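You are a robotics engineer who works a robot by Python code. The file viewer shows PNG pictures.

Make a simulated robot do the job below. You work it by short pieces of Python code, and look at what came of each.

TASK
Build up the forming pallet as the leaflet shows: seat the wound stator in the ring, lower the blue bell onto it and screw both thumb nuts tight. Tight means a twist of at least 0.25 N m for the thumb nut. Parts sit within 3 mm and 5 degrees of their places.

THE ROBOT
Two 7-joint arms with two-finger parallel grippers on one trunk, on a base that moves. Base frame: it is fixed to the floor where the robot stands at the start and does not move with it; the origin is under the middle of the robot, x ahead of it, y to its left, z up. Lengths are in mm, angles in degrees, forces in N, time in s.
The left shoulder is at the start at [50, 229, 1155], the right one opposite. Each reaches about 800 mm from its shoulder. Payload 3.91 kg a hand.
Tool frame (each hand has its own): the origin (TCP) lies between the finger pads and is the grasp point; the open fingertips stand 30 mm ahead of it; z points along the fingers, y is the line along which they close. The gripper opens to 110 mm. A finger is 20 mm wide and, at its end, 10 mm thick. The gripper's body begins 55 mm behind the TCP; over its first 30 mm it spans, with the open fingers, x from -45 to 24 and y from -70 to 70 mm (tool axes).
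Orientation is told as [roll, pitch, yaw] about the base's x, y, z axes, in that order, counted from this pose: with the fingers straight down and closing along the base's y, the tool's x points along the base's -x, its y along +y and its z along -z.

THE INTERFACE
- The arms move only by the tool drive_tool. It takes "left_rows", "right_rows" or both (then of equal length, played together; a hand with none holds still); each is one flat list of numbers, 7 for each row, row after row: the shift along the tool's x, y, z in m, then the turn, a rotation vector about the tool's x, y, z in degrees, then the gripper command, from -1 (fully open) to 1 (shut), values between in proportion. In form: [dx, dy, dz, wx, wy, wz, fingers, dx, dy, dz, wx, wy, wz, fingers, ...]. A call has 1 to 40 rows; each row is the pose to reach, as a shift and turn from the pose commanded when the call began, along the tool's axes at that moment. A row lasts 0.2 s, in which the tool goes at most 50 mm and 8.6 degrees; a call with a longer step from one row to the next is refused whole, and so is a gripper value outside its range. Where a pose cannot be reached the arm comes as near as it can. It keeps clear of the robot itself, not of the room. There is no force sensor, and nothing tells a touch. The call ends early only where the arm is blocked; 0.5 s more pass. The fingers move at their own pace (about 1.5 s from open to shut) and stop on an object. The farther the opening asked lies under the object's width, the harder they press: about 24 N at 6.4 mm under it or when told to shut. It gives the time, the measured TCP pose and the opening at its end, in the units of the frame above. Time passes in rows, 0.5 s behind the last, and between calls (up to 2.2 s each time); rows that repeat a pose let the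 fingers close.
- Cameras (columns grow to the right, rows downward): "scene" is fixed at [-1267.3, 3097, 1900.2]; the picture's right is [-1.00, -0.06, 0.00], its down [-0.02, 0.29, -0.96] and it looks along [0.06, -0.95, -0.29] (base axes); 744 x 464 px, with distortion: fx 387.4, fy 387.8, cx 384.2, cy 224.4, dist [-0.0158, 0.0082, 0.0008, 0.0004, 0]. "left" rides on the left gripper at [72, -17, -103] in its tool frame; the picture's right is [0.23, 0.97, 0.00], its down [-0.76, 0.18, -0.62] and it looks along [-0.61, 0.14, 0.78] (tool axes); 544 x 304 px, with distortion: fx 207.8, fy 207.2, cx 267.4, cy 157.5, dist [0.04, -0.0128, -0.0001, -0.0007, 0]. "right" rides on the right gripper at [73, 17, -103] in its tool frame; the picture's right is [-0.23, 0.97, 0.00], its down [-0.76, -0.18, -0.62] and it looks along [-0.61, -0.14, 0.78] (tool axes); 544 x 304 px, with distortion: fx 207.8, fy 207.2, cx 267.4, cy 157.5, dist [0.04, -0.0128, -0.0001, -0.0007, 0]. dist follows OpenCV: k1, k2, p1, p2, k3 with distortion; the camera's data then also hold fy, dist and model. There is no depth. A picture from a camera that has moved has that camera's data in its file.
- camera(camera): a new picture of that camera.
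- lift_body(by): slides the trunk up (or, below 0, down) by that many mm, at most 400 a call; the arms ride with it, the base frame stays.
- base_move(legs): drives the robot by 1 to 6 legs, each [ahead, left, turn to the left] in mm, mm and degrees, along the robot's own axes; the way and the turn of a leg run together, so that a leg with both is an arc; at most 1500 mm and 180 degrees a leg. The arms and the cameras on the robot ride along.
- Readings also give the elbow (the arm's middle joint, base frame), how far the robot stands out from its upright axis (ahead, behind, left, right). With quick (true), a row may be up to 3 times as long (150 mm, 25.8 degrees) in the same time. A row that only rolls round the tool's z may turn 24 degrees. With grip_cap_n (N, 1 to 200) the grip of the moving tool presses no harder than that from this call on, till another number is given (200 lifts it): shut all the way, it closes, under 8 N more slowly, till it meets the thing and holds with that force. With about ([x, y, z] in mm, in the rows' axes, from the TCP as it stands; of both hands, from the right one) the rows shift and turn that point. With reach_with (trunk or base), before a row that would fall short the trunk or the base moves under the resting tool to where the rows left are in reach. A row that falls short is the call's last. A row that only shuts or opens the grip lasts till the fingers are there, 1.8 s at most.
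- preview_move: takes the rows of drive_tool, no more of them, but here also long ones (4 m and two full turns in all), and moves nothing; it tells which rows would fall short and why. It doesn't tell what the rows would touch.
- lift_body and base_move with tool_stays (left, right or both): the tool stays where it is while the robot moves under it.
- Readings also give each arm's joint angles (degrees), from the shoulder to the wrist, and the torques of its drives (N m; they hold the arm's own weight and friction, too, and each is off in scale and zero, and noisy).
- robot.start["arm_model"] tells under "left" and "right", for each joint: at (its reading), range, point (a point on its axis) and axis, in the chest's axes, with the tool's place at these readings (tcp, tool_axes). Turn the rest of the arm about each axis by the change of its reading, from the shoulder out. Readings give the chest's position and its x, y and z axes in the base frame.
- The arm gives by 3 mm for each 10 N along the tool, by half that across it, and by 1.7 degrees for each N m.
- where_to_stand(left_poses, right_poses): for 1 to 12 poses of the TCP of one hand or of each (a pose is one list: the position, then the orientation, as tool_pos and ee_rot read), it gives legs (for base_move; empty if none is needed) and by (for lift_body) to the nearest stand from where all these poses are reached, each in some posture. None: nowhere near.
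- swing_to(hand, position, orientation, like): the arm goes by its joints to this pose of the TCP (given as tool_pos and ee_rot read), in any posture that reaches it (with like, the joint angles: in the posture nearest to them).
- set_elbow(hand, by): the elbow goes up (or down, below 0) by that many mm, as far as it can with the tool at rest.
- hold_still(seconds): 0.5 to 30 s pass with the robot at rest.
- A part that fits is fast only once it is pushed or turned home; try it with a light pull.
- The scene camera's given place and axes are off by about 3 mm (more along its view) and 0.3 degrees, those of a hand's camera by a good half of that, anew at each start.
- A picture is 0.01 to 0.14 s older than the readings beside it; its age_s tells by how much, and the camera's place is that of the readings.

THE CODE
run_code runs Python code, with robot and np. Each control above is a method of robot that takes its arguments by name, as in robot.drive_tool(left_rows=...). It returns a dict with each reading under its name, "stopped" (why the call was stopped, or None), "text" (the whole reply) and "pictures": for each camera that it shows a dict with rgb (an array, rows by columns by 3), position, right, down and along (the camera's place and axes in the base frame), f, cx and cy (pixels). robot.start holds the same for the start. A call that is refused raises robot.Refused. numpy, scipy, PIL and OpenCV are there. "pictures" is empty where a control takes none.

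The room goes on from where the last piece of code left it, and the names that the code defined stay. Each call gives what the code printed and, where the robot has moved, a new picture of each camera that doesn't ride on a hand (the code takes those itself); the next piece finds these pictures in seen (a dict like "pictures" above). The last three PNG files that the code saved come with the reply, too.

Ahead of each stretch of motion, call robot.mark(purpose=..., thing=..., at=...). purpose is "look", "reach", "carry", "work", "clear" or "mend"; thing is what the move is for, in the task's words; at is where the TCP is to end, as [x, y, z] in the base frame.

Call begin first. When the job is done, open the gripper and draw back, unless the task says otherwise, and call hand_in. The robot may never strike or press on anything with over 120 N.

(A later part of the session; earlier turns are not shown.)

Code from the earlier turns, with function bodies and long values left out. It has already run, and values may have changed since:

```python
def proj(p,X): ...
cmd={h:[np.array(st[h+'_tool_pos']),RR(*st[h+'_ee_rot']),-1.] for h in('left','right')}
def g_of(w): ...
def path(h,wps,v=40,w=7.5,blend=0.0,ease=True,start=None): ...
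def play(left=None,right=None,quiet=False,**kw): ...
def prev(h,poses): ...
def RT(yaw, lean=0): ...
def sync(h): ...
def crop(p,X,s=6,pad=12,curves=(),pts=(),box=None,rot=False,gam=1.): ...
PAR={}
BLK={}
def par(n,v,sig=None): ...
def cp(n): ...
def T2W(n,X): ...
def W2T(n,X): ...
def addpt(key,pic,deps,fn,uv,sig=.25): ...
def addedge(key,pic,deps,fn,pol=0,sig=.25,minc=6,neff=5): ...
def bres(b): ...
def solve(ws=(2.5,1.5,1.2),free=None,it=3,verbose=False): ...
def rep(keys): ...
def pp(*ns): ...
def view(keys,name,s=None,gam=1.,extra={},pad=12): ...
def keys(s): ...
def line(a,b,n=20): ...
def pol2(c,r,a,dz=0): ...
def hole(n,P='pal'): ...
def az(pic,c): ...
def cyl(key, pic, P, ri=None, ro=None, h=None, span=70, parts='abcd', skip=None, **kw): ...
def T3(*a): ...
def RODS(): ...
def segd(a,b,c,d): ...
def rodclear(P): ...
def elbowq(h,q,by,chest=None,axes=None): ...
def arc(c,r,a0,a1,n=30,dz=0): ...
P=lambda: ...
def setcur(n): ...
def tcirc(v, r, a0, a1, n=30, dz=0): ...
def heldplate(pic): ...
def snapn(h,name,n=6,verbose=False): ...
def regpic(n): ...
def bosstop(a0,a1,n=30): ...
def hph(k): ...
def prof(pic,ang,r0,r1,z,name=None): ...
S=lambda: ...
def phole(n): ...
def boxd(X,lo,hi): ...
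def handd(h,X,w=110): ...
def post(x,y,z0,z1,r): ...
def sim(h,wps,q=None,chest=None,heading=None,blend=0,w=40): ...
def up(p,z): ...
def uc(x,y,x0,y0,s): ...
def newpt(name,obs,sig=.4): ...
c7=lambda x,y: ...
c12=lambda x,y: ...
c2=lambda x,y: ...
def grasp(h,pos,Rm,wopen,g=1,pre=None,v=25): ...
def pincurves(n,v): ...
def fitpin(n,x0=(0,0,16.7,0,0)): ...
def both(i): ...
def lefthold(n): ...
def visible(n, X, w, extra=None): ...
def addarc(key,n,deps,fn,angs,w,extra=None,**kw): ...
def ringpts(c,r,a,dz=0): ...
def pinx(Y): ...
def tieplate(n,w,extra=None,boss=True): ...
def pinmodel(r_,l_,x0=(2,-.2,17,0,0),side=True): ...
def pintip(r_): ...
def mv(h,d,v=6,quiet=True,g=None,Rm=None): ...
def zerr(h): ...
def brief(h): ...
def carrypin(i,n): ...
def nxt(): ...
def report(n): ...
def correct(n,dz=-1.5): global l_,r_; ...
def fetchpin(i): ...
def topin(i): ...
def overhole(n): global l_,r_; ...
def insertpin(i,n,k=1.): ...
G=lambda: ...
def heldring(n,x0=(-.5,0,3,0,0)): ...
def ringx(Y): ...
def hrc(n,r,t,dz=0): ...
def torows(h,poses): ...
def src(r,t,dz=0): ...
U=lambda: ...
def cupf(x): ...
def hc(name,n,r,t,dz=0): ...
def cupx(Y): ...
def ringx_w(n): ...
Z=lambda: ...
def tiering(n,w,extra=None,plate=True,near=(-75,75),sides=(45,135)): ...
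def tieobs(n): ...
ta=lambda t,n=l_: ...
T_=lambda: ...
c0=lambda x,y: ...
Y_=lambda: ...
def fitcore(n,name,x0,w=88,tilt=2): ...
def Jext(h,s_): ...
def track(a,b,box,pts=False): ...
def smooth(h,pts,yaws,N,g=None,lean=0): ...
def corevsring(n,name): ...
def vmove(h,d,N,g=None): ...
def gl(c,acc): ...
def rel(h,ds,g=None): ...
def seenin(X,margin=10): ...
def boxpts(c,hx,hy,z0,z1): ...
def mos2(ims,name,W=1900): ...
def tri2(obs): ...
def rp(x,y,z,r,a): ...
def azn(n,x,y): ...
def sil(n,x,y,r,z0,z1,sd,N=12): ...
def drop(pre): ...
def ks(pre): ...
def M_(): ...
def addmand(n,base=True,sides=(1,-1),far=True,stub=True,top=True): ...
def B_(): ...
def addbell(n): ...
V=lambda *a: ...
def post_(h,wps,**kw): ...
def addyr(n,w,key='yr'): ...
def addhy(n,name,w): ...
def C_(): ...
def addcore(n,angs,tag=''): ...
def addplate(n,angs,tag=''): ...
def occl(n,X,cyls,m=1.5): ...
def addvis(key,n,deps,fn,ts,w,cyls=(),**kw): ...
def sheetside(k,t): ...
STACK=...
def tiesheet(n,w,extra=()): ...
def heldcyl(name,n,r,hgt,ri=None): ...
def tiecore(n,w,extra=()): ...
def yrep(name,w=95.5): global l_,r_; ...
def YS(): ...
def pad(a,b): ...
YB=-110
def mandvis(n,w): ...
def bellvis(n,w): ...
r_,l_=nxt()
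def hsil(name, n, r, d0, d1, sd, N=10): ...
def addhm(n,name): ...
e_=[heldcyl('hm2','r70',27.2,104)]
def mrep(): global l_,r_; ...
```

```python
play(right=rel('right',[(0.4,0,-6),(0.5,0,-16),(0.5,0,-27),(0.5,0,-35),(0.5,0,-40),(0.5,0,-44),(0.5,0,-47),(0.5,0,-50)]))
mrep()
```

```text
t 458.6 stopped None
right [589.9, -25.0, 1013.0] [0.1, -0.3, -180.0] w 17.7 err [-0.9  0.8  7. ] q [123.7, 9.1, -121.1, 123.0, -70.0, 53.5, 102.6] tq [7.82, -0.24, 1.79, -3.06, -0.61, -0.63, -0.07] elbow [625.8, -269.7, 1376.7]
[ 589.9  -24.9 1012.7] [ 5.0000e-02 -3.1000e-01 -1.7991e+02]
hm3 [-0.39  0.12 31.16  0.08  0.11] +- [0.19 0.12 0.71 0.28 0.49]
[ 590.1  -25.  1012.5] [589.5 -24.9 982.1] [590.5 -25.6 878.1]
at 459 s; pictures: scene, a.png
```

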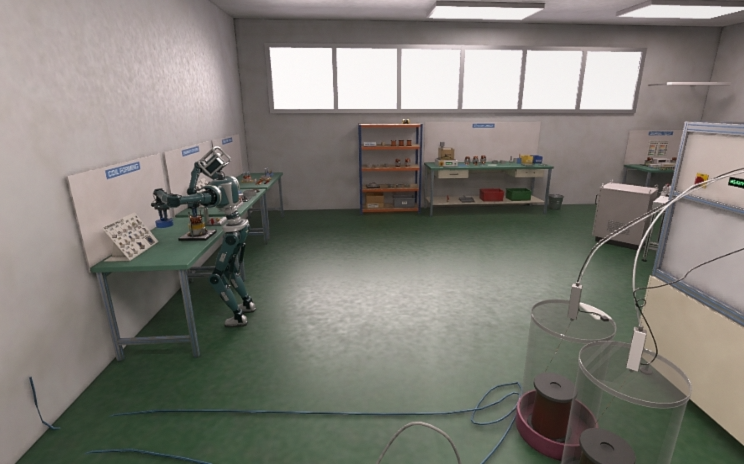

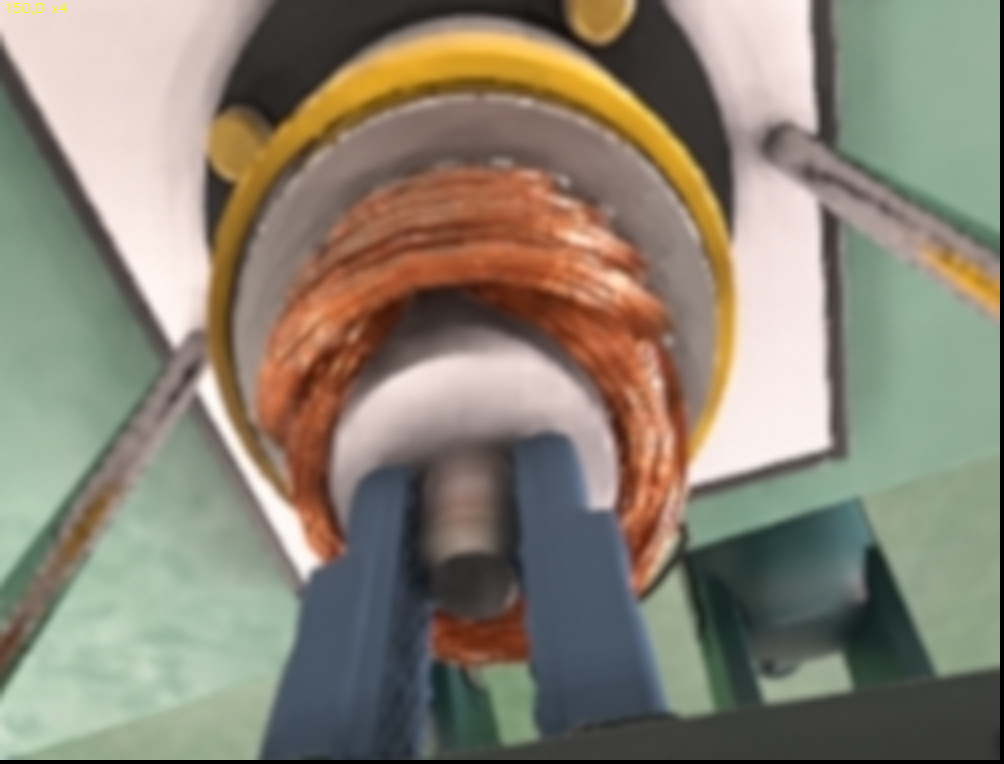

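```python
robot.mark(purpose='clear',thing='white mandrel',at=[590,-26,1075])
play(right=rel('right',[(-0.3,0,3,1),(-0.5,0,5.5,g_of(28)),(-0.5,0,6,g_of(28)),(-0.5,0,7,g_of(28)),(-0.5,0,18,g_of(32)),(-0.5,0,42,g_of(44)),(-0.5,0,62,g_of(50)),(-0.5,0,70,g_of(50))]))
r_,l_=nxt()
STACK.append((590,-26,9,975,1010))
tiesheet(r_,50);tiecore(r_,50)
solve(ws=(3,2,1.2),free=['dp_'+r_])
par('stub',[590,-26,1009,8.6,978.5],[2,2,3,0.5,3])
def SB(): return PAR['stub']
n=r_;a0,_=azn(n,590,-26)
for sd in(1,-1): addedge(f'sb_s{sd}_{n}',n,['stub'],lambda sd=sd,n=n:sil(n,SB()[0],SB()[1],SB()[3],SB()[4]+2,SB()[2]-3,sd,8))
addedge(f'sb_r_{n}',n,['stub'],lambda a0=a0:rp(SB()[0],SB()[1],SB()[4],SB()[3],a0+np.arange(-60,61,12)))
addedge(f'sb_m_{n}',n,['stub'],lambda a0=a0:rp(SB()[0],SB()[1],SB()[4],27.1,a0+np.r_[np.arange(70,150,8)]))
addedge(f'sb_m2_{n}',n,['stub'],lambda a0=a0:rp(SB()[0],SB()[1],SB()[4],27.1,a0-np.r_[np.arange(70,150,8)]))
addedge(f'sb_u_{n}',n,['stub'],lambda a0=a0:rp(SB()[0],SB()[1],SB()[2]-1,SB()[3]-0.2,a0+180+np.arange(-60,61,15)))
solve(ws=(3,2,1.2),free=['stub']); pp('stub'); rep(ks('sb_'))
view(ks('sb_'),'a.png',s=8,pad=35)
```

```text
t 460.7 stopped None
right [589.1, -26.0, 1076.4] [-0.3, -0.3, -179.9] w 50.1 err [-1.2 -0.2  0.4] q [130.2, 13.9, -114.2, 122.7, -60.1, 60.8, 97.2] tq [11.41, 1.39, 4.15, -3.55, 0.02, -0.08, -0.07] elbow [604.1, -296.1, 1402.3]
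[ 589.1  -26.1 1076.9] [-3.1000e-01 -1.6000e-01 -1.7985e+02]
stub [ 588.6   -25.11 1004.78    9.06  975.6 ] +- [0.32 0.09 0.84 0.09 0.67]
sb_s1_r74 n5 0.09/0.09; sb_s-1_r74 n8 0.05/0.05; sb_r_r74 n11 -0.05/0.05; sb_m_r74 n10 -0.27/0.27; sb_m2_r74 n10 -0.14/0.14; sb_u_r74 n9 -0.06/0.19
at 461 s; pictures: scene, a.png
```

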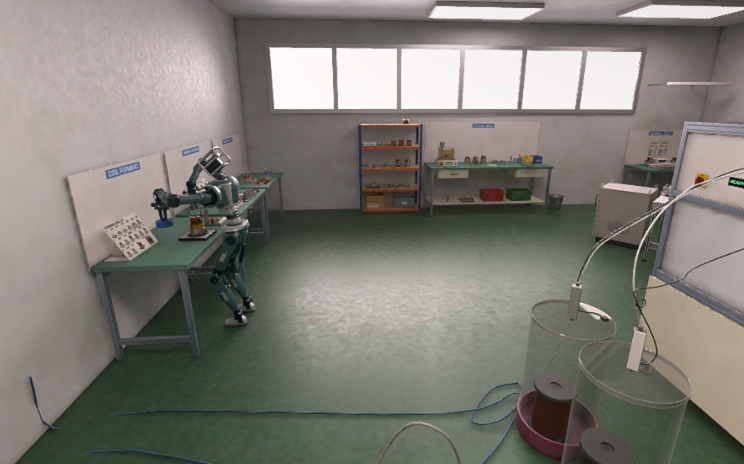

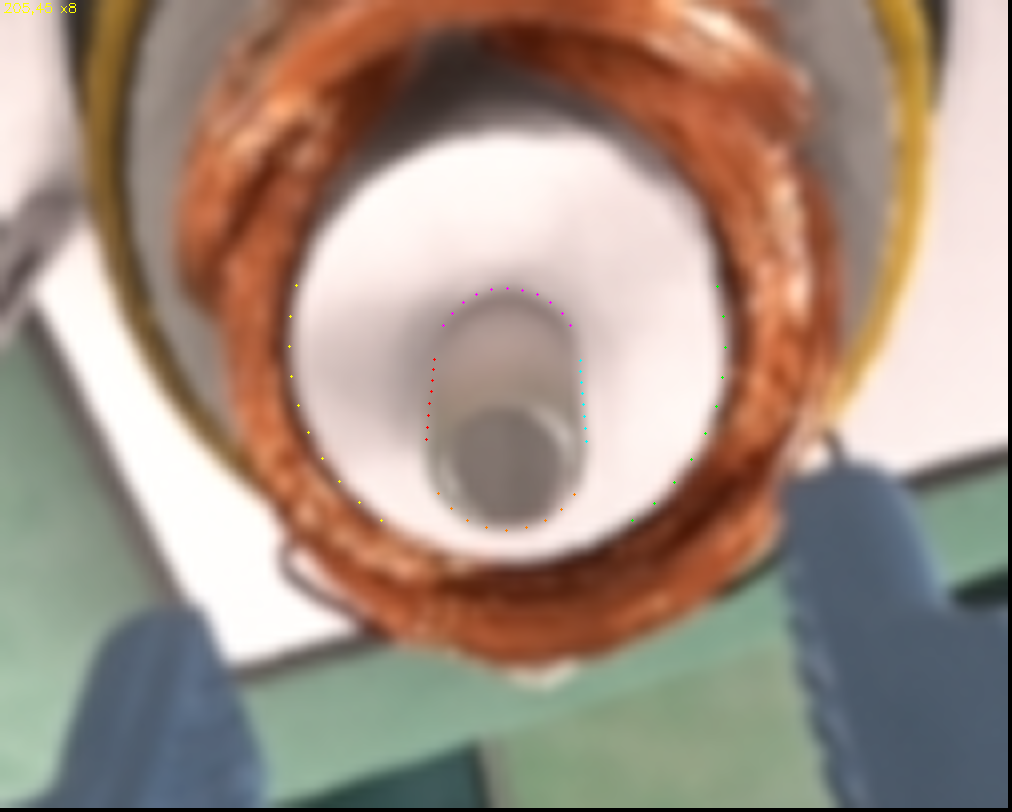

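```python
print(seenin([700,-380,900]))
print(seenin([710,-480,820]))
mos2([crop(cp('r2'),None,s=3,box=(0,0,544,260)),crop(cp('r3'),None,s=3,box=(0,0,544,260))],'a.png')
mos2([crop(cp('l59'),None,s=6,box=(370,100,544,250)),crop(cp('l55'),None,s=6,box=(400,100,544,250))],'b.png')
```

```text
[('l4', [245, 148], 755), ('r2', [270, 101], 345), ('l5', [245, 148], 755), ('r3', [255, 76], 331), ('l6', [232, 146], 754), ('l7', [232, 146], 751), ('r7', [152, 185], 542), ('r7b', [152, 185], 542), ('l8', [232, 146], 752), ('l9', [232, 146], 752), ('l10', [232, 146], 752), ('l11', [232, 146], 752), ('l12', [232, 146], 752), ('l13', [232, 146], 752), ('l14', [232, 146], 752), ('l15', [232, 146], 752), ('l16', [232, 146], 753), ('l17', [232, 145], 753), ('l18', [232, 146], 753), ('l19', [232, 146], 753), ('l20', [232, 146], 753), ('l21', [232, 145], 753), ('l22', [232, 146], 753), ('l24', [232, 146], 753), ('l25', [232, 145], 753), ('l27', [232, 146], 753), ('l28', [232, 145], 753), ('r31', [162, 186], 548), ('l32', [232, 146], 752), ('l33', [232, 146], 752), ('l34', [232, 146], 753), ('l55', [517, 184], 452), ('l59', [516, 180], 452), ('l63', [504, 144], 471), ('l64', [530, 160], 452)]
[('l4', [245, 135], 873), ('r2', [226, 108], 446), ('l5', [245, 135], 873), ('r3', [212, 89], 434), ('l6', [234, 133], 872), ('l7', [234, 133], 869), ('r7', [141, 178], 667), ('r7b', [141, 178], 667), ('l8', [234, 133], 870), ('l9', [234, 133], 871), ('l10', [234, 133], 871), ('l11', [234, 133], 871), ('l12', [234, 133], 871), ('l13', [234, 133], 871), ('l14', [234, 133], 871), ('l15', [234, 133], 871), ('l16', [234, 133], 872), ('l17', [234, 133], 871), ('l18', [234, 133], 872), ('l19', [234, 133], 872), ('l20', [234, 133], 871), ('l21', [234, 133], 872), ('l22', [234, 133], 872), ('l24', [234, 133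], 872), ('l25', [234, 133], 872), ('l27', [234, 133], 872), ('l28', [234, 133], 872), ('r31', [151, 180], 673), ('l32', [234, 133], 871), ('l33', [234, 133], 871), ('l34', [234, 133], 871), ('l55', [500, 174], 578), ('l56', [515, 182], 563), ('l57', [523, 192], 559), ('l58', [528, 194], 553), ('l59', [500, 171], 579), ('l63', [497, 141], 599), ('l64', [515, 152], 579), ('l65', [531, 163], 567)]
at 461 s; pictures: a.png, b.png
```

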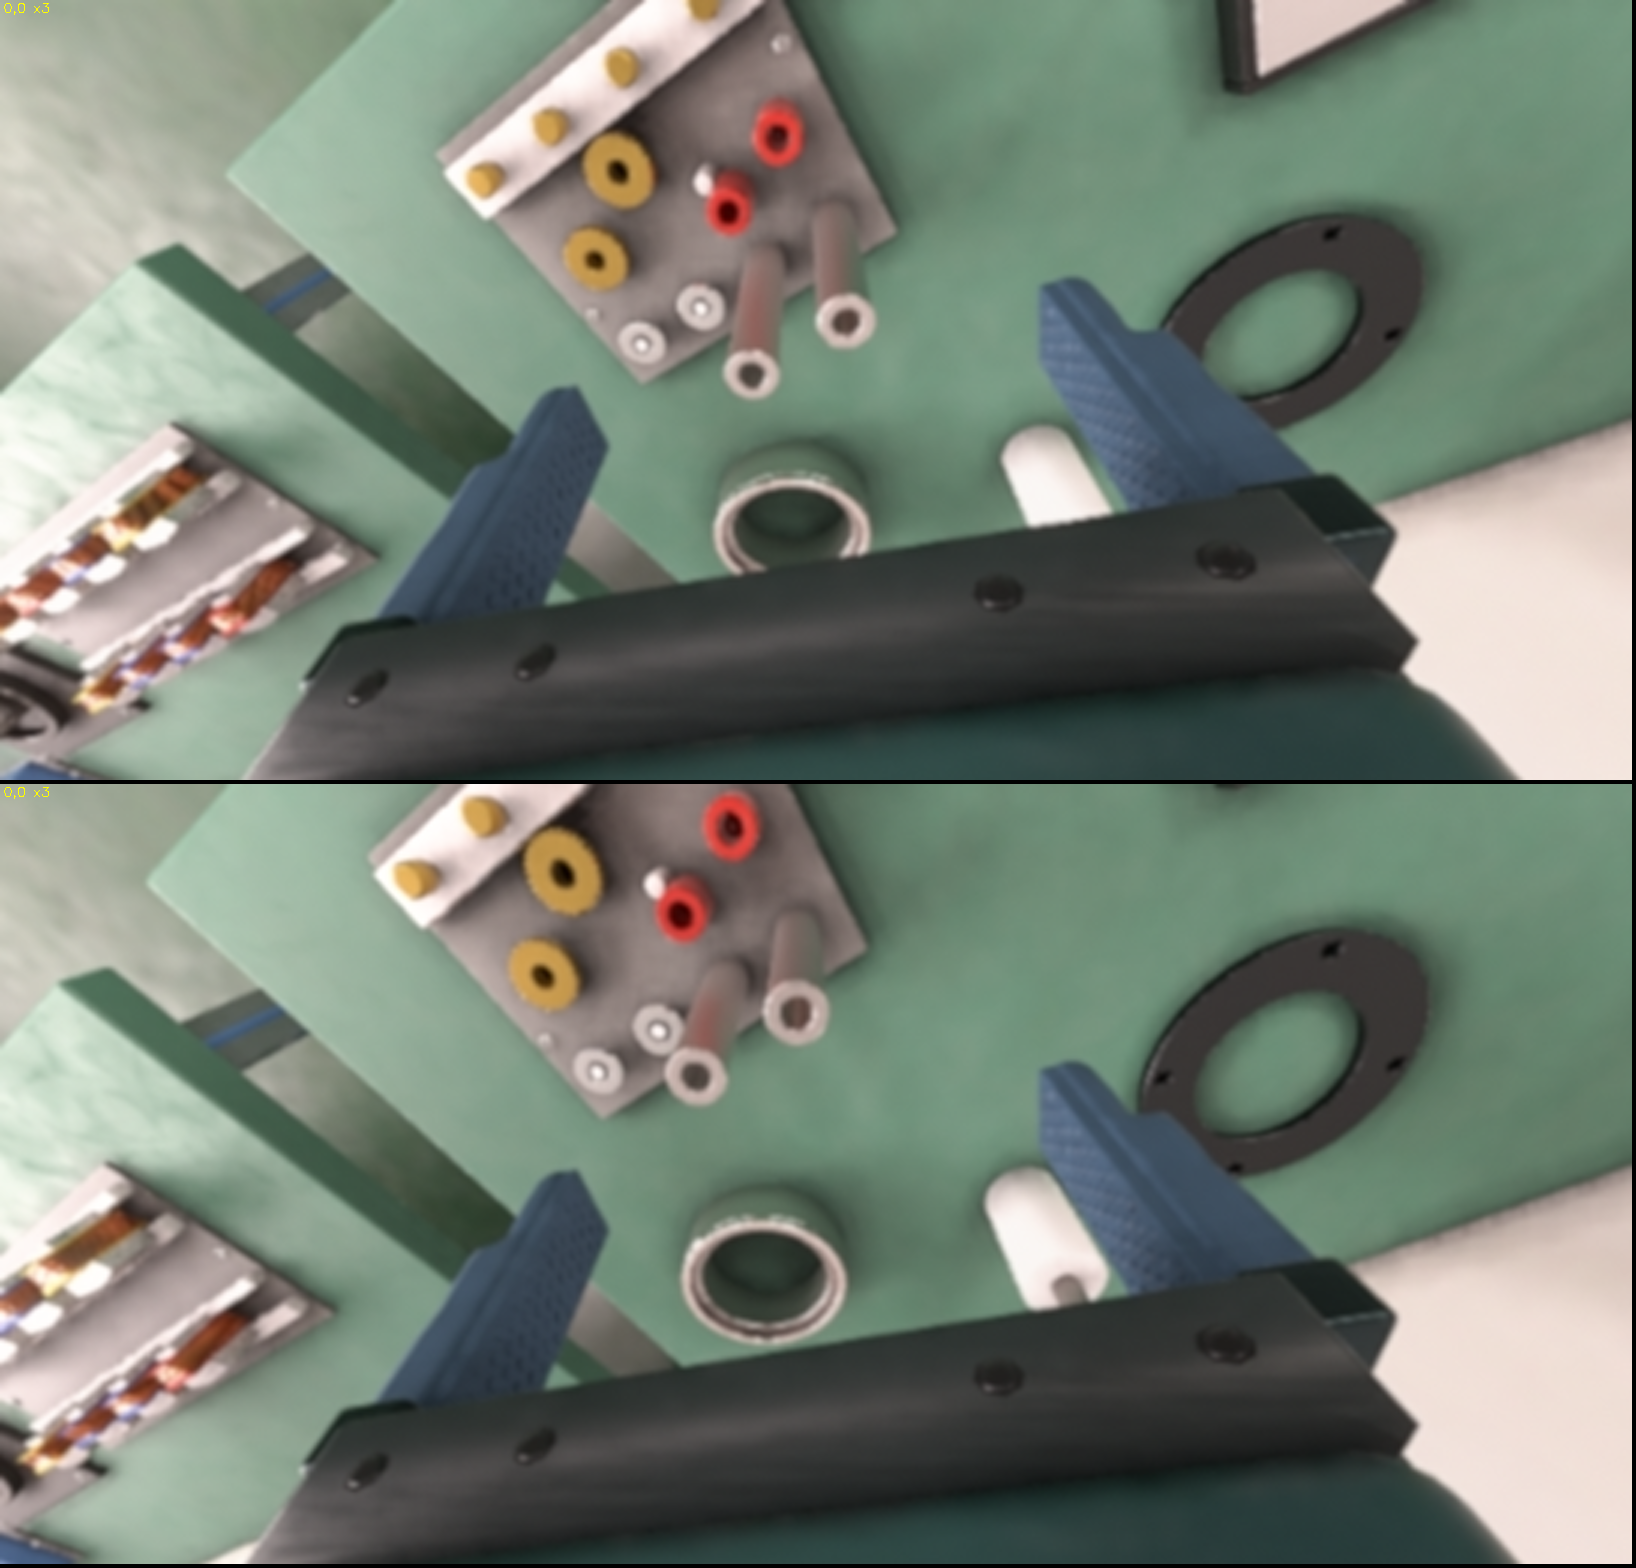

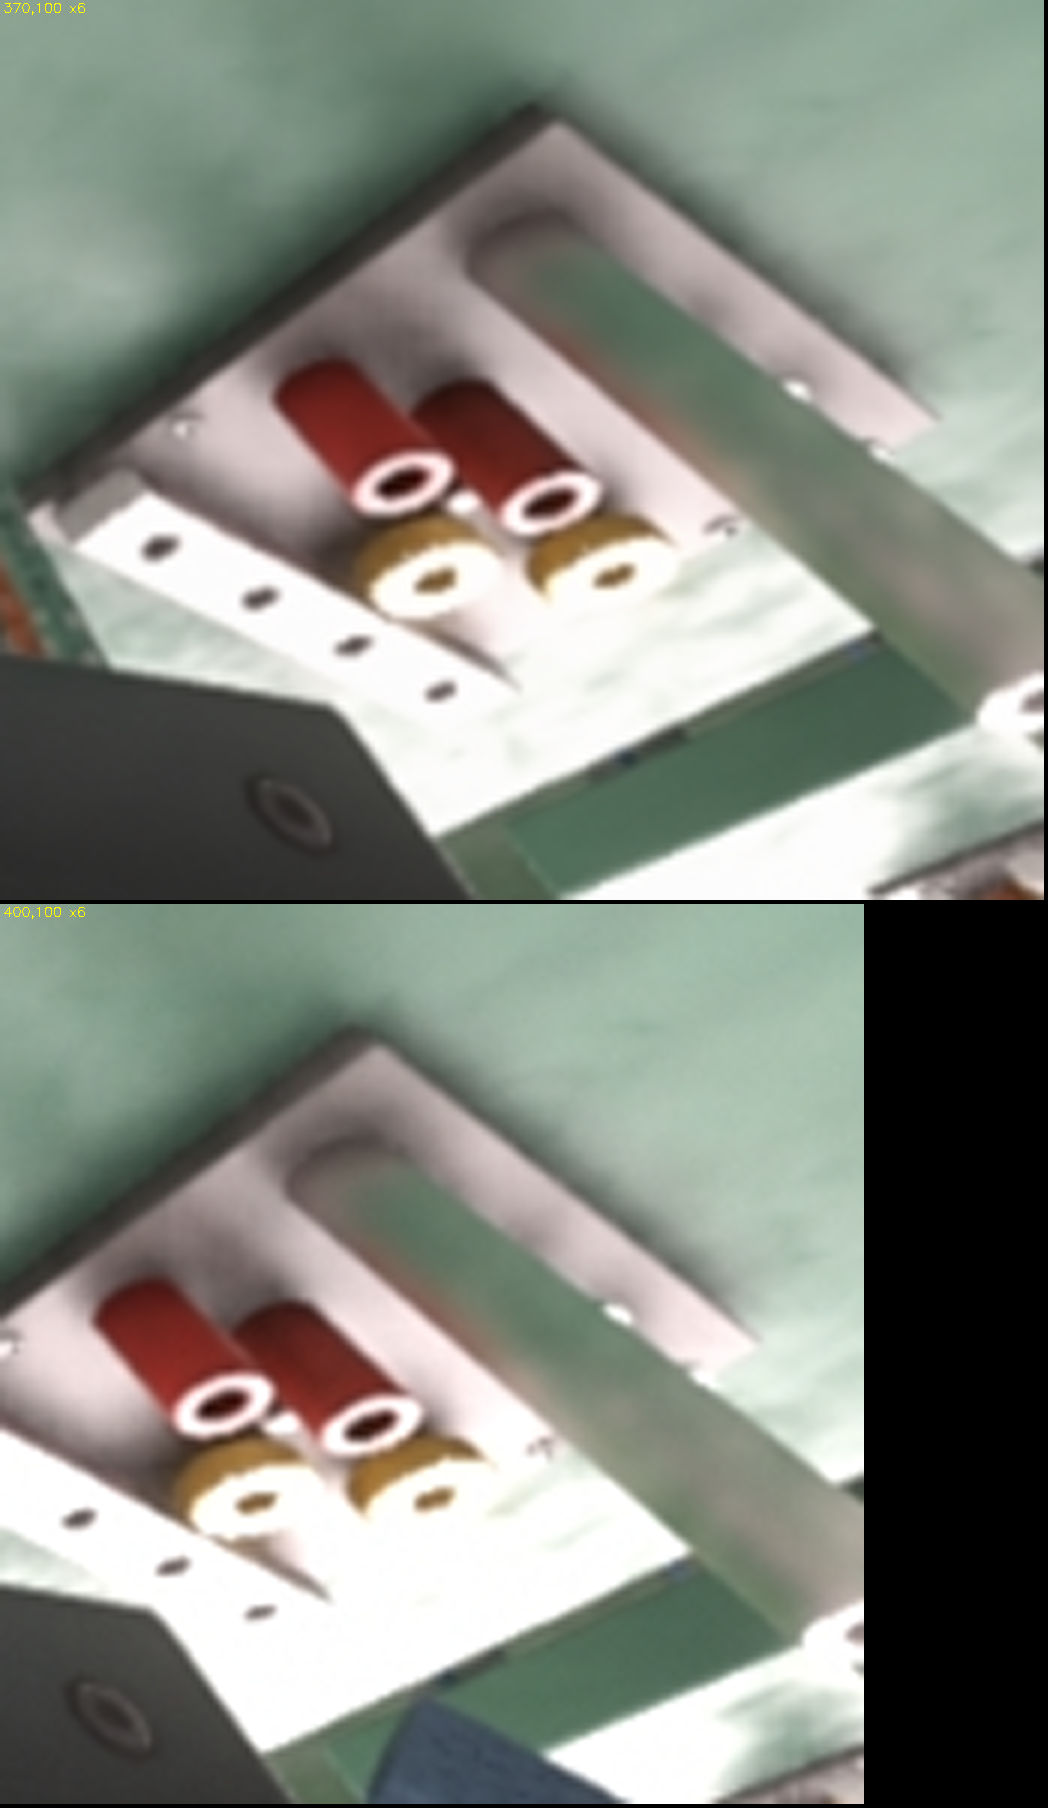

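```python
mos2([crop(cp('l63'),None,s=7,box=(420,90,544,210)),crop(cp('l64'),None,s=7,box=(430,90,544,210)),crop(cp('l10'),None,s=10,box=(185,115,265,185))],'a.png')
print(tri2([('r2',uc(846,321,0,0,3)),('r3',uc(796,1012-784,0,0,3)),('l59',uc(1045,700,370,100,6))]))
print(tri2([('r2',uc(751,374,0,0,3)),('r3',uc(696,1076-784,0,0,3))]))
print(tri2([('r2',uc(701,307,0,0,3)),('r3',uc(658,1030-784,0,0,3)),('l59',uc(797,388,370,100,6))]))
print(tri2([('r2',uc(641,343,0,0,3)),('r3',uc(597,1072-784,0,0,3)),('l59',uc(877,450,370,100,6))]))
for nm,uv in [('red1',(403,483)),('red2',(549,505)),('nut1',(436,581)),('nut2',(613,577))]:
    print(nm,PAR[nm].round(1),proj(cp('l59'),PAR[nm][None,:3])[0]-np.array(uc(*uv,370,100,6)))
```

```text
(array([ 687.15015779, -358.45266903,  961.67588405]), [[-0.4, -0.5], [-0.1, -1.0], [2.5, -0.3]])
(array([ 696.26294299, -408.69557512,  959.54184285]), [[-0.0, 0.0], [0.0, -0.0]])
(array([ 708.82248708, -460.78017574,  820.55828603]), [[0.6, 1.9], [1.4, 2.5], [-6.6, 1.9]])
(array([ 716.53752519, -512.84999799,  818.44222193]), [[0.8, 1.8], [1.1, 2.0], [-6.2, 1.5]])
red1 [ 628.5 -367.9  852.1] [-0.52899197  0.05433709]
red2 [ 651.3 -408.4  851.9] [ 0.00691024 -0.50621539]
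nut1 [ 612.9 -461.5  825.8] [-0.30934974 -0.4449479 ]
nut2 [ 650.  -503.6  826.2] [-0.34512939 -0.34886836]
at 461 s; pictures: a.png
```

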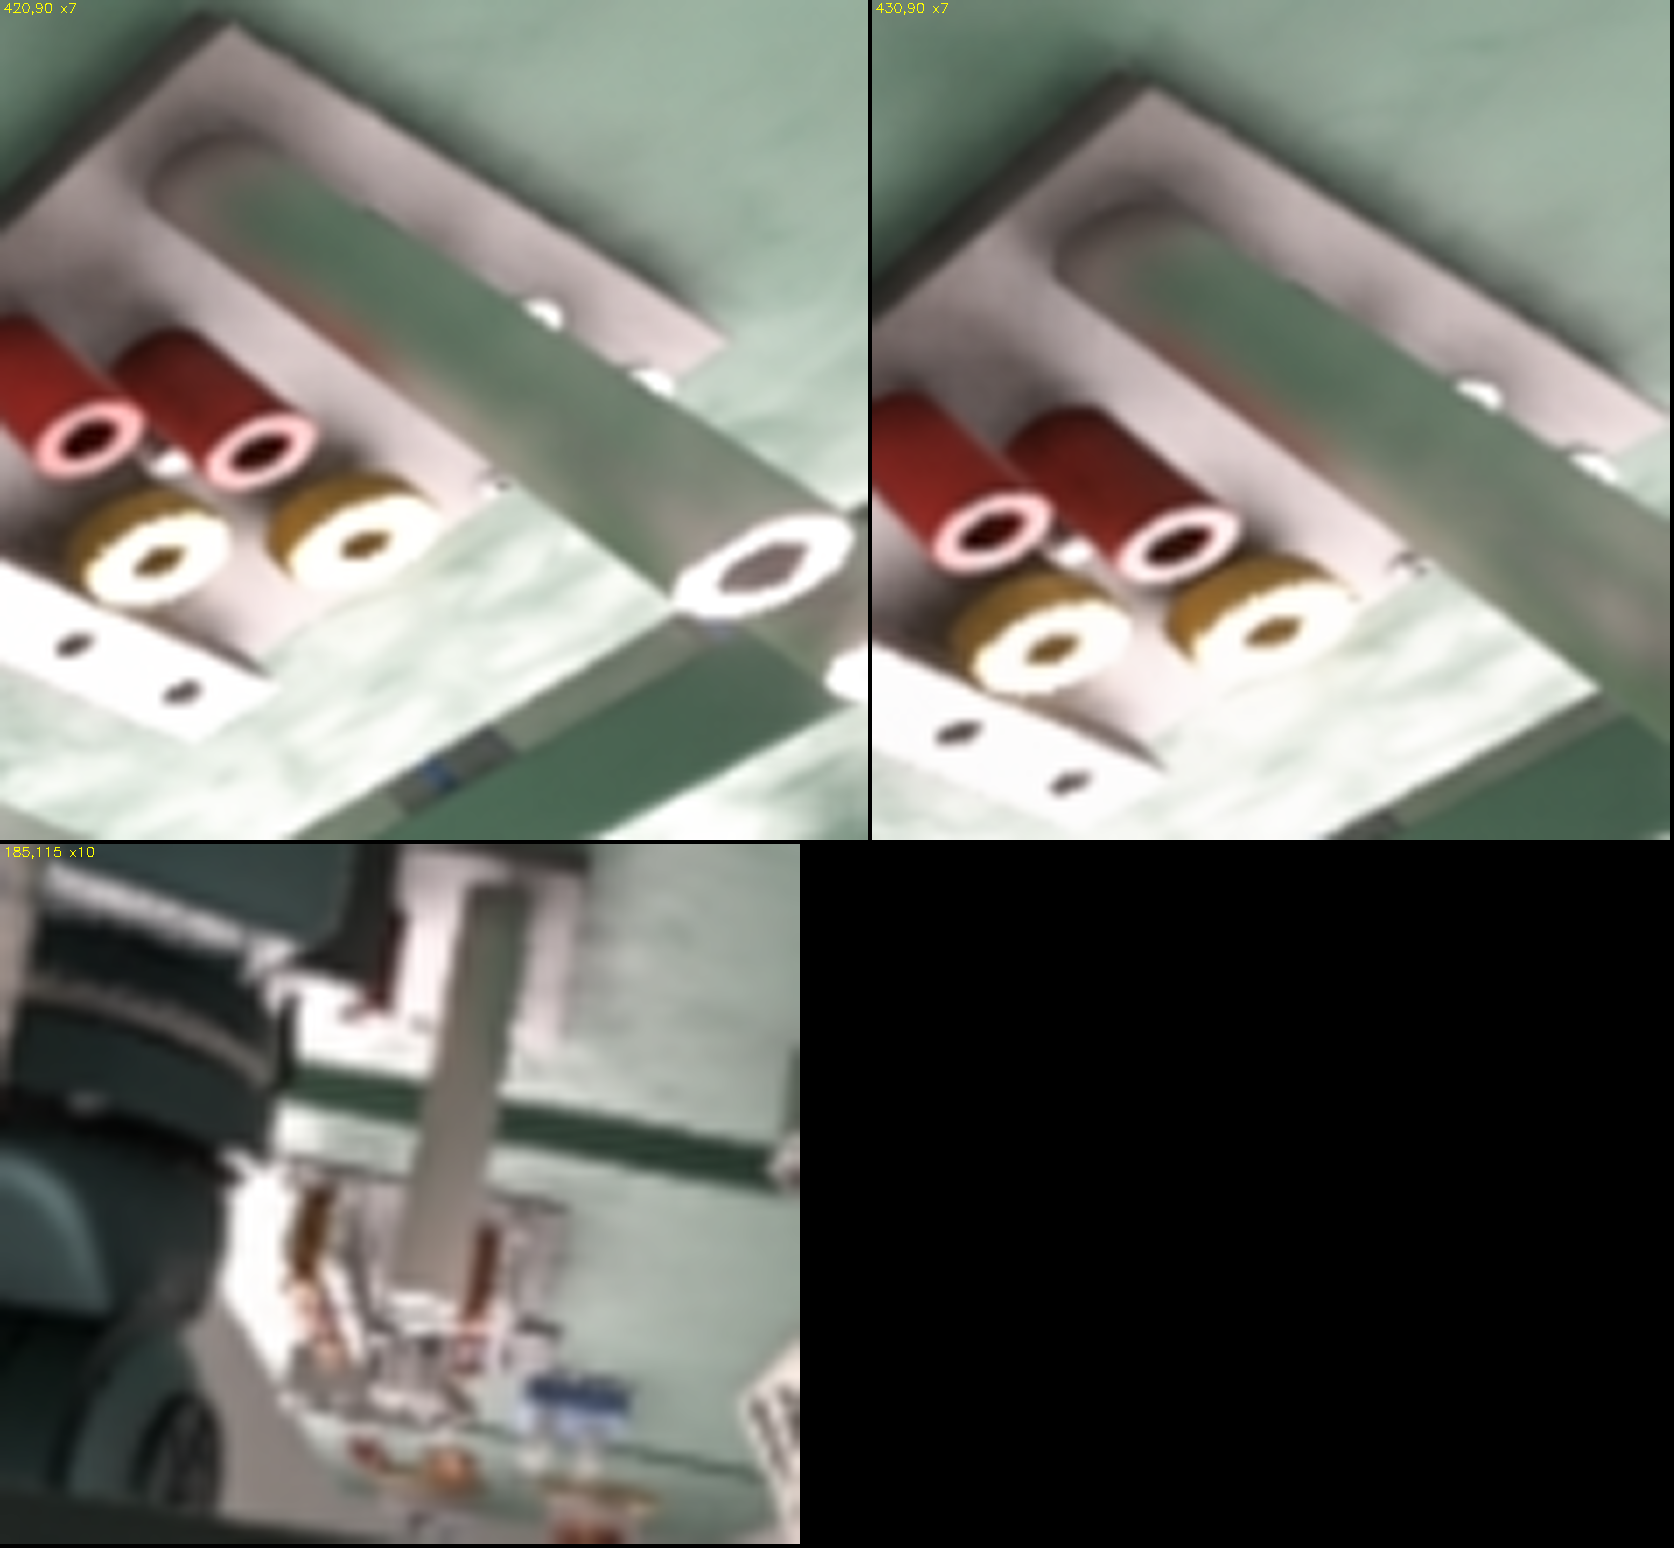

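```python
print(tri2([('r2',uc(846,321,0,0,3)),('r3',uc(796,1012-784,0,0,3)),('l63',uc(765,566,420,90,7))]))
par('hb',[0,0,36,0,0],[3,3,3,1.5,1.5])
def addhb(n,name):
    addarc(f'{name}_o_{n}',n,[name],lambda a:hc(name,n,60.9,a),np.r_[np.arange(-110,-39,5),np.arange(14,100,5)],40)
    addedge(f'{name}_b_{n}',n,[name],lambda:hc(name,n,60.9,np.arange(-33,8,4.),42.8))
    addedge(f'{name}_h_{n}',n,[name],lambda:hc(name,n,9.45,np.arange(60,290,15.),-19.8))
    addedge(f'{name}_f_{n}',n,[name],lambda:hc(name,n,60.9,np.arange(150,185,5.)))
addhb('l69','hb'); solve(ws=(4,2,1.2),free=['hb']); pp('hb'); rep(ks('hb_'))
par('hb2',PAR['hb'].copy(),[2,2,2,1.5,1.5]); addhb('l74','hb2'); solve(ws=(3,2,1.2),free=['hb2']); pp('hb2'); rep(ks('hb2_'))
view(ks('hb_')+ks('hb2_'),'a.png',s=4)
robot.mark(purpose='carry',thing='blue bell',at=[589.5,-25,1027])
rowsR=path('right',[(V(670,-50,1095),RT(-180,0),g_of(45)),(V(687,-358.5,1060),RT(-180,0),g_of(36)),(V(687,-358.5,1020),RT(-180,0),g_of(36))],v=36,blend=40)
rowsL=path('left',[(V(645,200,1150),RT(YB,0),1),(V(590,-25,1150),RT(YB,0),1),(V(590,-25,1100),RT(YB,0),1)],v=26,blend=35)
print(len(rowsR),len(rowsL))
a_,b_=pad(rowsL,rowsR)
print([int(np.linalg.norm(p[0]-q[0])) for p,q in zip(a_,b_)])
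print([(int(np.hypot(q[0][0]-582,q[0][1]-73))-66,int(q[0][2]-79-1050)) for q in a_])
prev('right',rowsR);prev('left',rowsL);_=sim('right',[(q[0],q[1],None) for q in rowsR])
```

```text
(array([ 688.84741864, -358.72519792,  960.16586417]), [[-0.2, 0.2], [0.3, 0.1], [-0.3, 0.1]])
hb [ 0.4  -0.05 35.94  0.14  0.17] +- [0.12 0.07 0.14 0.19 0.17]
hb_o_l691_l69 n30 -0.24/0.34; hb_b_l69 n11 0.17/0.19; hb_h_l69 n16 -0.22/0.22; hb_f_l69 n7 0.05/0.05
hb2 [7.400e-01 7.000e-02 3.573e+01 1.000e-02 1.900e-01] +- [0.08 0.07 0.13 0.19 0.14]
hb2_o_l741_l74 n33 0.07/0.17; hb2_b_l74 n11 -0.03/0.06; hb2_h_l74 n16 -0.11/0.16; hb2_f_l74 n6 -0.02/0.17
14 17
[316, 303, 300, 309, 324, 337, 348, 359, 370, 380, 391, 397, 396, 383, 369, 359, 356]
[(156, -46), (137, -30), (118, -14), (99, 1), (78, 12), (56, 19), (33, 21), (10, 21), (-12, 21), (-30, 21), (-35, 21), (-23, 21), (-3, 21), (16, 16), (27, 3), (32, -16), (32, -29)]
every row is in reach
left hand would fall short: row 12, 13, 14, 15, 16, 17 (row 12: the arm would meet the other arm; short by 21.0 mm and 0.0 degrees; the last pose is in reach with the trunk moved by -250.0 mm; with reach_with the robot looks for a place from which the rows are in reach)
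[ 687. -358. 1020.] [   0.    0. -180.] q [ 136.   76. -142.  121.  -85.   80.   44.] err 0 elbow [ 461. -550. 1262.] hand {'rodR': 51, 'slv1': 29, 'slv2': 29} arm {}
at 461 s; pictures: scene, a.png
```

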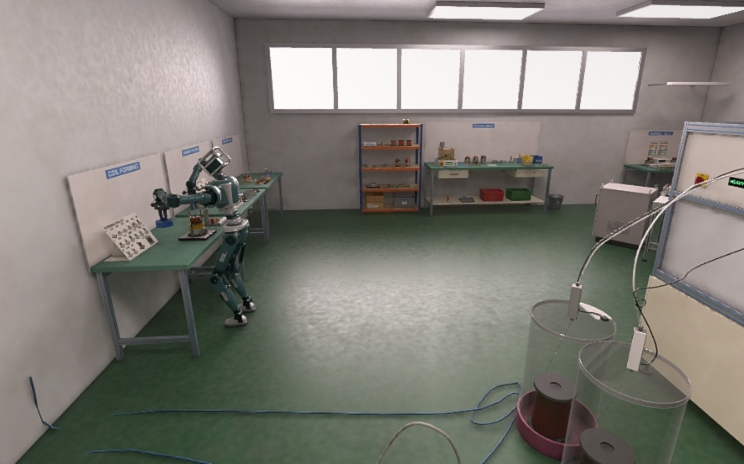

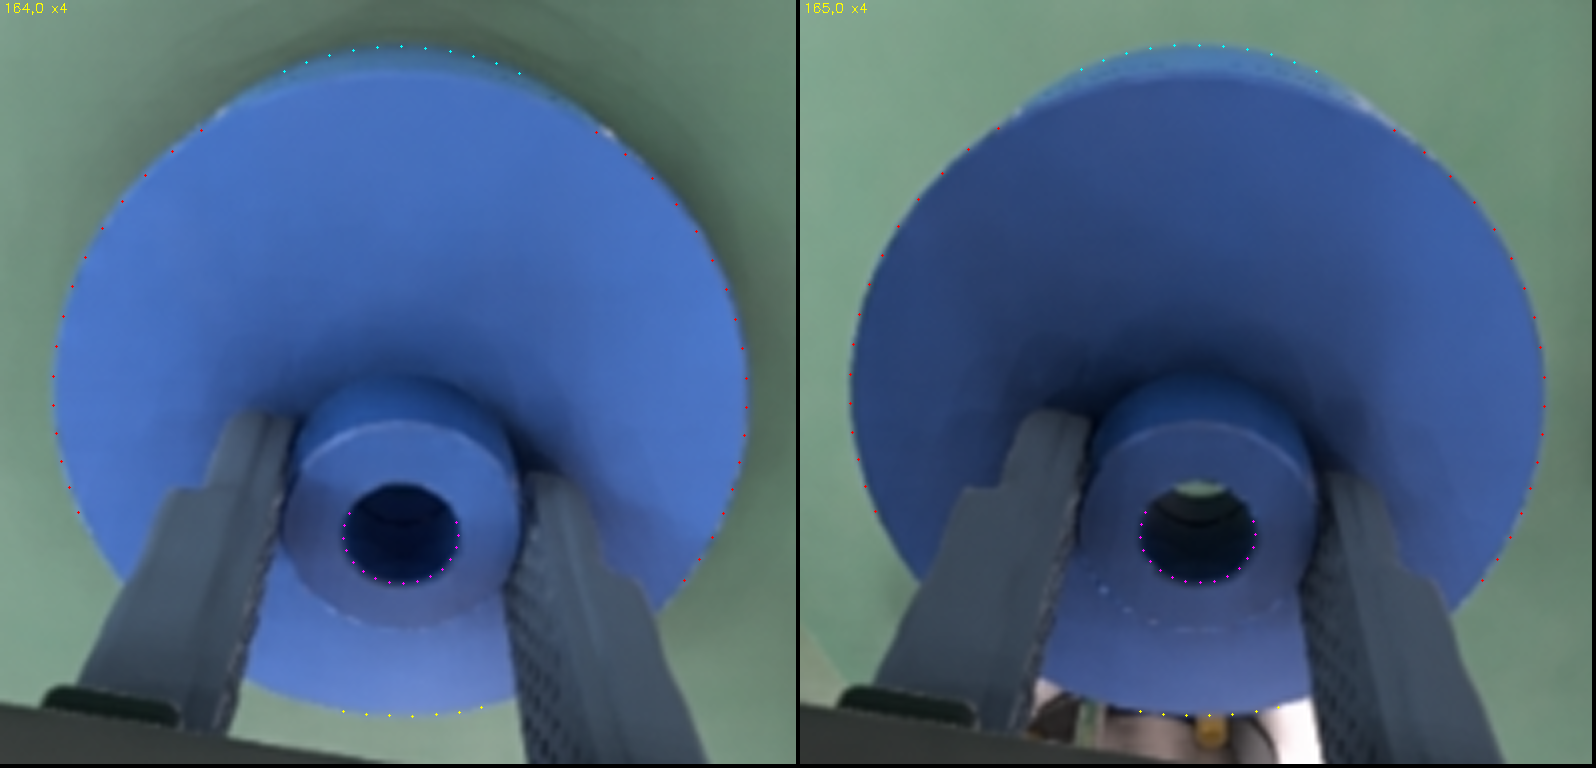

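```python
rowsR=path('right',[(V(670,-50,1095),RT(-180,0),g_of(45)),(V(688.8,-358.7,1060),RT(-180,0),g_of(36)),(V(688.8,-358.7,1020),RT(-180,0),g_of(36))],v=36,blend=40)
a_,b_=pad(rowsL,rowsR)
play(left=a_,right=b_)
def brep(name):
    global r_,l_
    r_,l_=nxt()
    par(name,PAR['hb2'].copy(),[1,1,1,1,1]); addhb(l_,name); solve(ws=(2,1.2),free=[name]); pp(name)
    e_=[heldcyl(name,l_,61,43)]
    tiesheet(l_,40,e_); tiecore(l_,40,e_)
    solve(ws=(3,2,1.2),free=['dp_'+l_])
    c_=hc(name,l_,0,np.array([0.]),10)[0]
    print('hole entry',c_.round(1),'off',(c_[:2]-V(589.5,-25.0)).round(1),'dp',PAR['dp_'+l_].round(2),'cmd',cmd['left'][0]); rep([k for k in BLK if k.endswith('_'+l_) and k[:2] in('sh','co')])
brep('hb3')
mos2([crop(cp(l_),None,s=3,box=(0,0,544,230),curves=[sheetside(k,np.linspace(-1,1,30)) for k in range(4)]),crop(cp(r_),None,s=3,box=(0,0,544,230))],'a.png')
```

```text
t 464.7 stopped None
left [589.7, -26.7, 1099.0] [0.2, 0.0, -109.9] w 39.7 err [-0.3 -1.7 -1. ] q [112.0, 13.1, -93.7, 116.6, 109.8, -81.8, -13.5] tq [11.15, 2.16, 7.46, -3.58, 0.1, -0.12, -0.08] elbow [604.6, 275.0, 1324.3]
right [686.5, -359.8, 1018.5] [-0.3, -0.3, 179.8] w 36.2 err [-2.3 -1.1 -1.5] q [119.6, 79.4, -122.9, 120.0, -86.9, 84.1, 44.2] tq [9.12, -3.47, 5.71, -0.77, 0.1, -0.07, -0.1] elbow [462.3, -556.5, 1238.3]
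[ 687.1 -359.2 1018.9] [ -0.38  -0.32 179.79]
hb3 [ 8.400e-01  4.000e-02  3.567e+01 -2.000e-02  3.700e-01] +- [0.09 0.07 0.13 0.18 0.14]
hole entry [ 589.7  -25.2 1053. ] off [ 0.2 -0.2] dp [-0.15 -0.75  0.38 -0.07  0.04  0.05] cmd [ 590.  -25. 1100.]
sh0l75#0_l75 n13 -0.05/0.05; sh2l75#0_l75 n12 -0.04/0.04
at 465 s; pictures: scene, a.png
```

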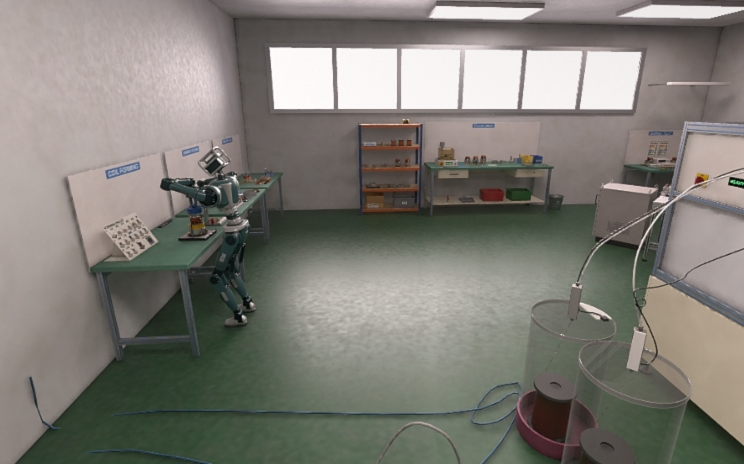

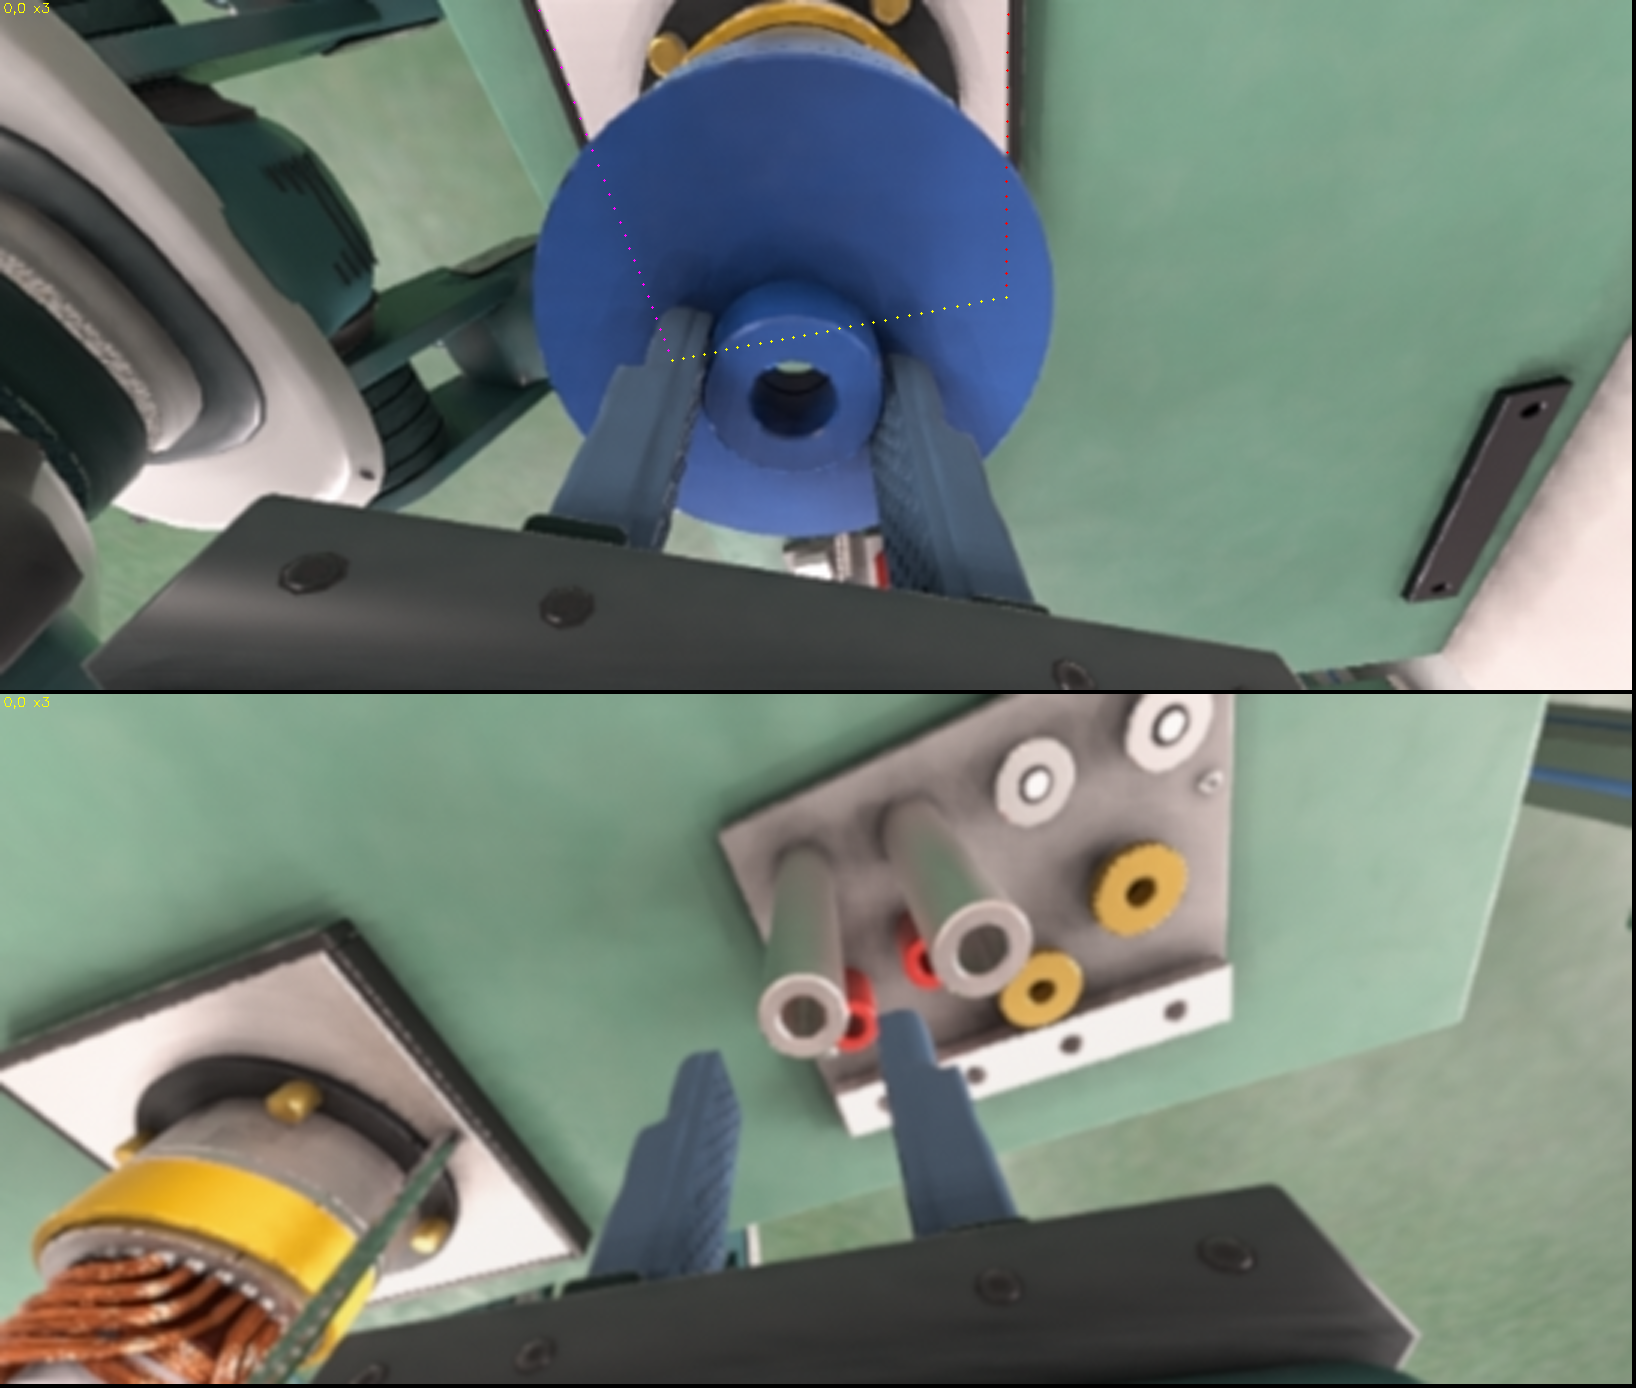

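```python
STACK[:]=[(590,-25.5,84,822,832),(590,-25.5,82,832,850),(590,-25.5,64,832,918),(590,-25.5,57,884,927),(590,-25.5,47,927,982),(581.7,73,5,822,1050),(598.4,-124.3,5,822,1050),(590,-26,9,975,1010)]
par('plt',[590.5,-25.3,832,83.8],[1,1,0.5,1])
def tieplt(n,w,extra=()):
    a0,_=azn(n,590,-26); P_=lambda:PAR['plt']
    cy=[(590.5+73.6*np.cos(np.radians(a)),-25.3+73.6*np.sin(np.radians(a)),9,832,850) for a in 4.85+45+90*np.arange(4)]+STACK[2:]+list(extra)
    addvis(f'pt{n}',n,['plt'],lambda a:rp(*P_(),a),a0+np.r_[np.arange(45,316,3)],w,cy,minc=25)
def tieys(n,w,extra=()):
    a0,_=azn(n,590,-26)
    addvis(f'yo{n}',n,['ys'],lambda a:rp(*YS()[:4],a),a0+np.r_[np.arange(35,326,4)],w,STACK[3:]+list(extra))
    addvis(f'yb{n}',n,['ys'],lambda a:rp(YS()[0],YS()[1],YS()[4],YS()[3],a),a0+np.arange(-25,26,3),w,STACK[3:]+list(extra))
    addvis(f'yi{n}',n,['ys'],lambda a:rp(YS()[0],YS()[1],YS()[2],57.6,a),a0+np.arange(-36,37,4),w,STACK[4:]+list(extra))
for n,w,e_ in [('r70',18,[heldcyl('hm2','r70',27.2,104)]),('r72',18,[(590,-26,28,980,1026)]),('r74',50,[]),('l67',92,[]),('l75',40,[heldcyl('hb3','l75',61,43)])]:
    tieplt(n,w,e_); tieys(n,w,e_)
drop('ys_t3')
solve(ws=(2.5,1.5,1.2),free=['ys','plt','dp_l75']); pp('ys','plt'); rep([k for k in BLK if k[:2] in('pt','yo','yb','yi')])
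c_=hc('hb3','l75',0,np.array([0.]),10)[0]; print(c_.round(1),PAR['dp_l75'].round(2))
view([k for k in BLK if k.endswith('_l75') and k[:2]!='hb']+[k for k in BLK if k.endswith('_r74') and k[:2]!='sb'],'a.png',s=5)
```

```text
ys [590.15 -25.4  917.39  63.21 885.46] +- [0.05 0.04 0.31 0.06 0.27]
plt [591.28 -25.   832.36  83.06] +- [0.14 0.06 0.45 0.12]
ptr70#0_r70 n4 -0.05/0.06; ptr70#1_r70 n10 -0.15/0.21; ptr70#2_r70 n17 -0.05/0.11; yor70#0_r70 n16 0.02/0.32; yor70#1_r70 n16 0.23/0.35; ybr70#0_r70 n2 0.60/0.60; ybr70#1_r70 n3 0.71/0.71; yir70#0_r70 n17 0.31/0.31; ptr72#0_r72 n5 -0.17/0.17; ptr72#1_r72 n6 -0.14/0.14; ptr72#2_r72 n15 -0.03/0.06; yor72#0_r72 n13 -0.30/0.32; yor72#1_r72 n15 -0.14/0.39; ybr72#0_r72 n5 0.60/0.60; yir72#0_r72 n19 0.19/0.20; ptr74#0_r74 n6 -0.05/0.05; ptr74#1_r74 n7 -0.14/0.14; ptr74#2_r74 n16 -0.17/0.17; yor74#0_r74 n12 -0.11/0.17; yor74#1_r74 n15 -0.02/0.36; ybr74#0_r74 n3 0.73/0.73; ybr74#1_r74 n3 0.46/0.46; yir74#0_r74 n17 0.18/0.20; ptl67#0_l67 n9 0.82/0.82; ptl67#1_l67 n9 0.29/0.29; yol67#0_l67 n10 0.27/0.31; yol67#1_l67 n12 -0.40/0.40; ybl67#0_l67 n13 -0.67/0.79; yil67#0_l67 n18 0.05/0.17; ptl75#0_l75 n9 0.18/0.18; ybl75#0_l75 n3 -0.18/0.18; yil75#0_l75 n5 0.05/0.05
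[ 589.7  -25.5 1052.9] [-0.12 -1.08  0.32 -0.09  0.05  0.04]
at 465 s; pictures: a.png
```

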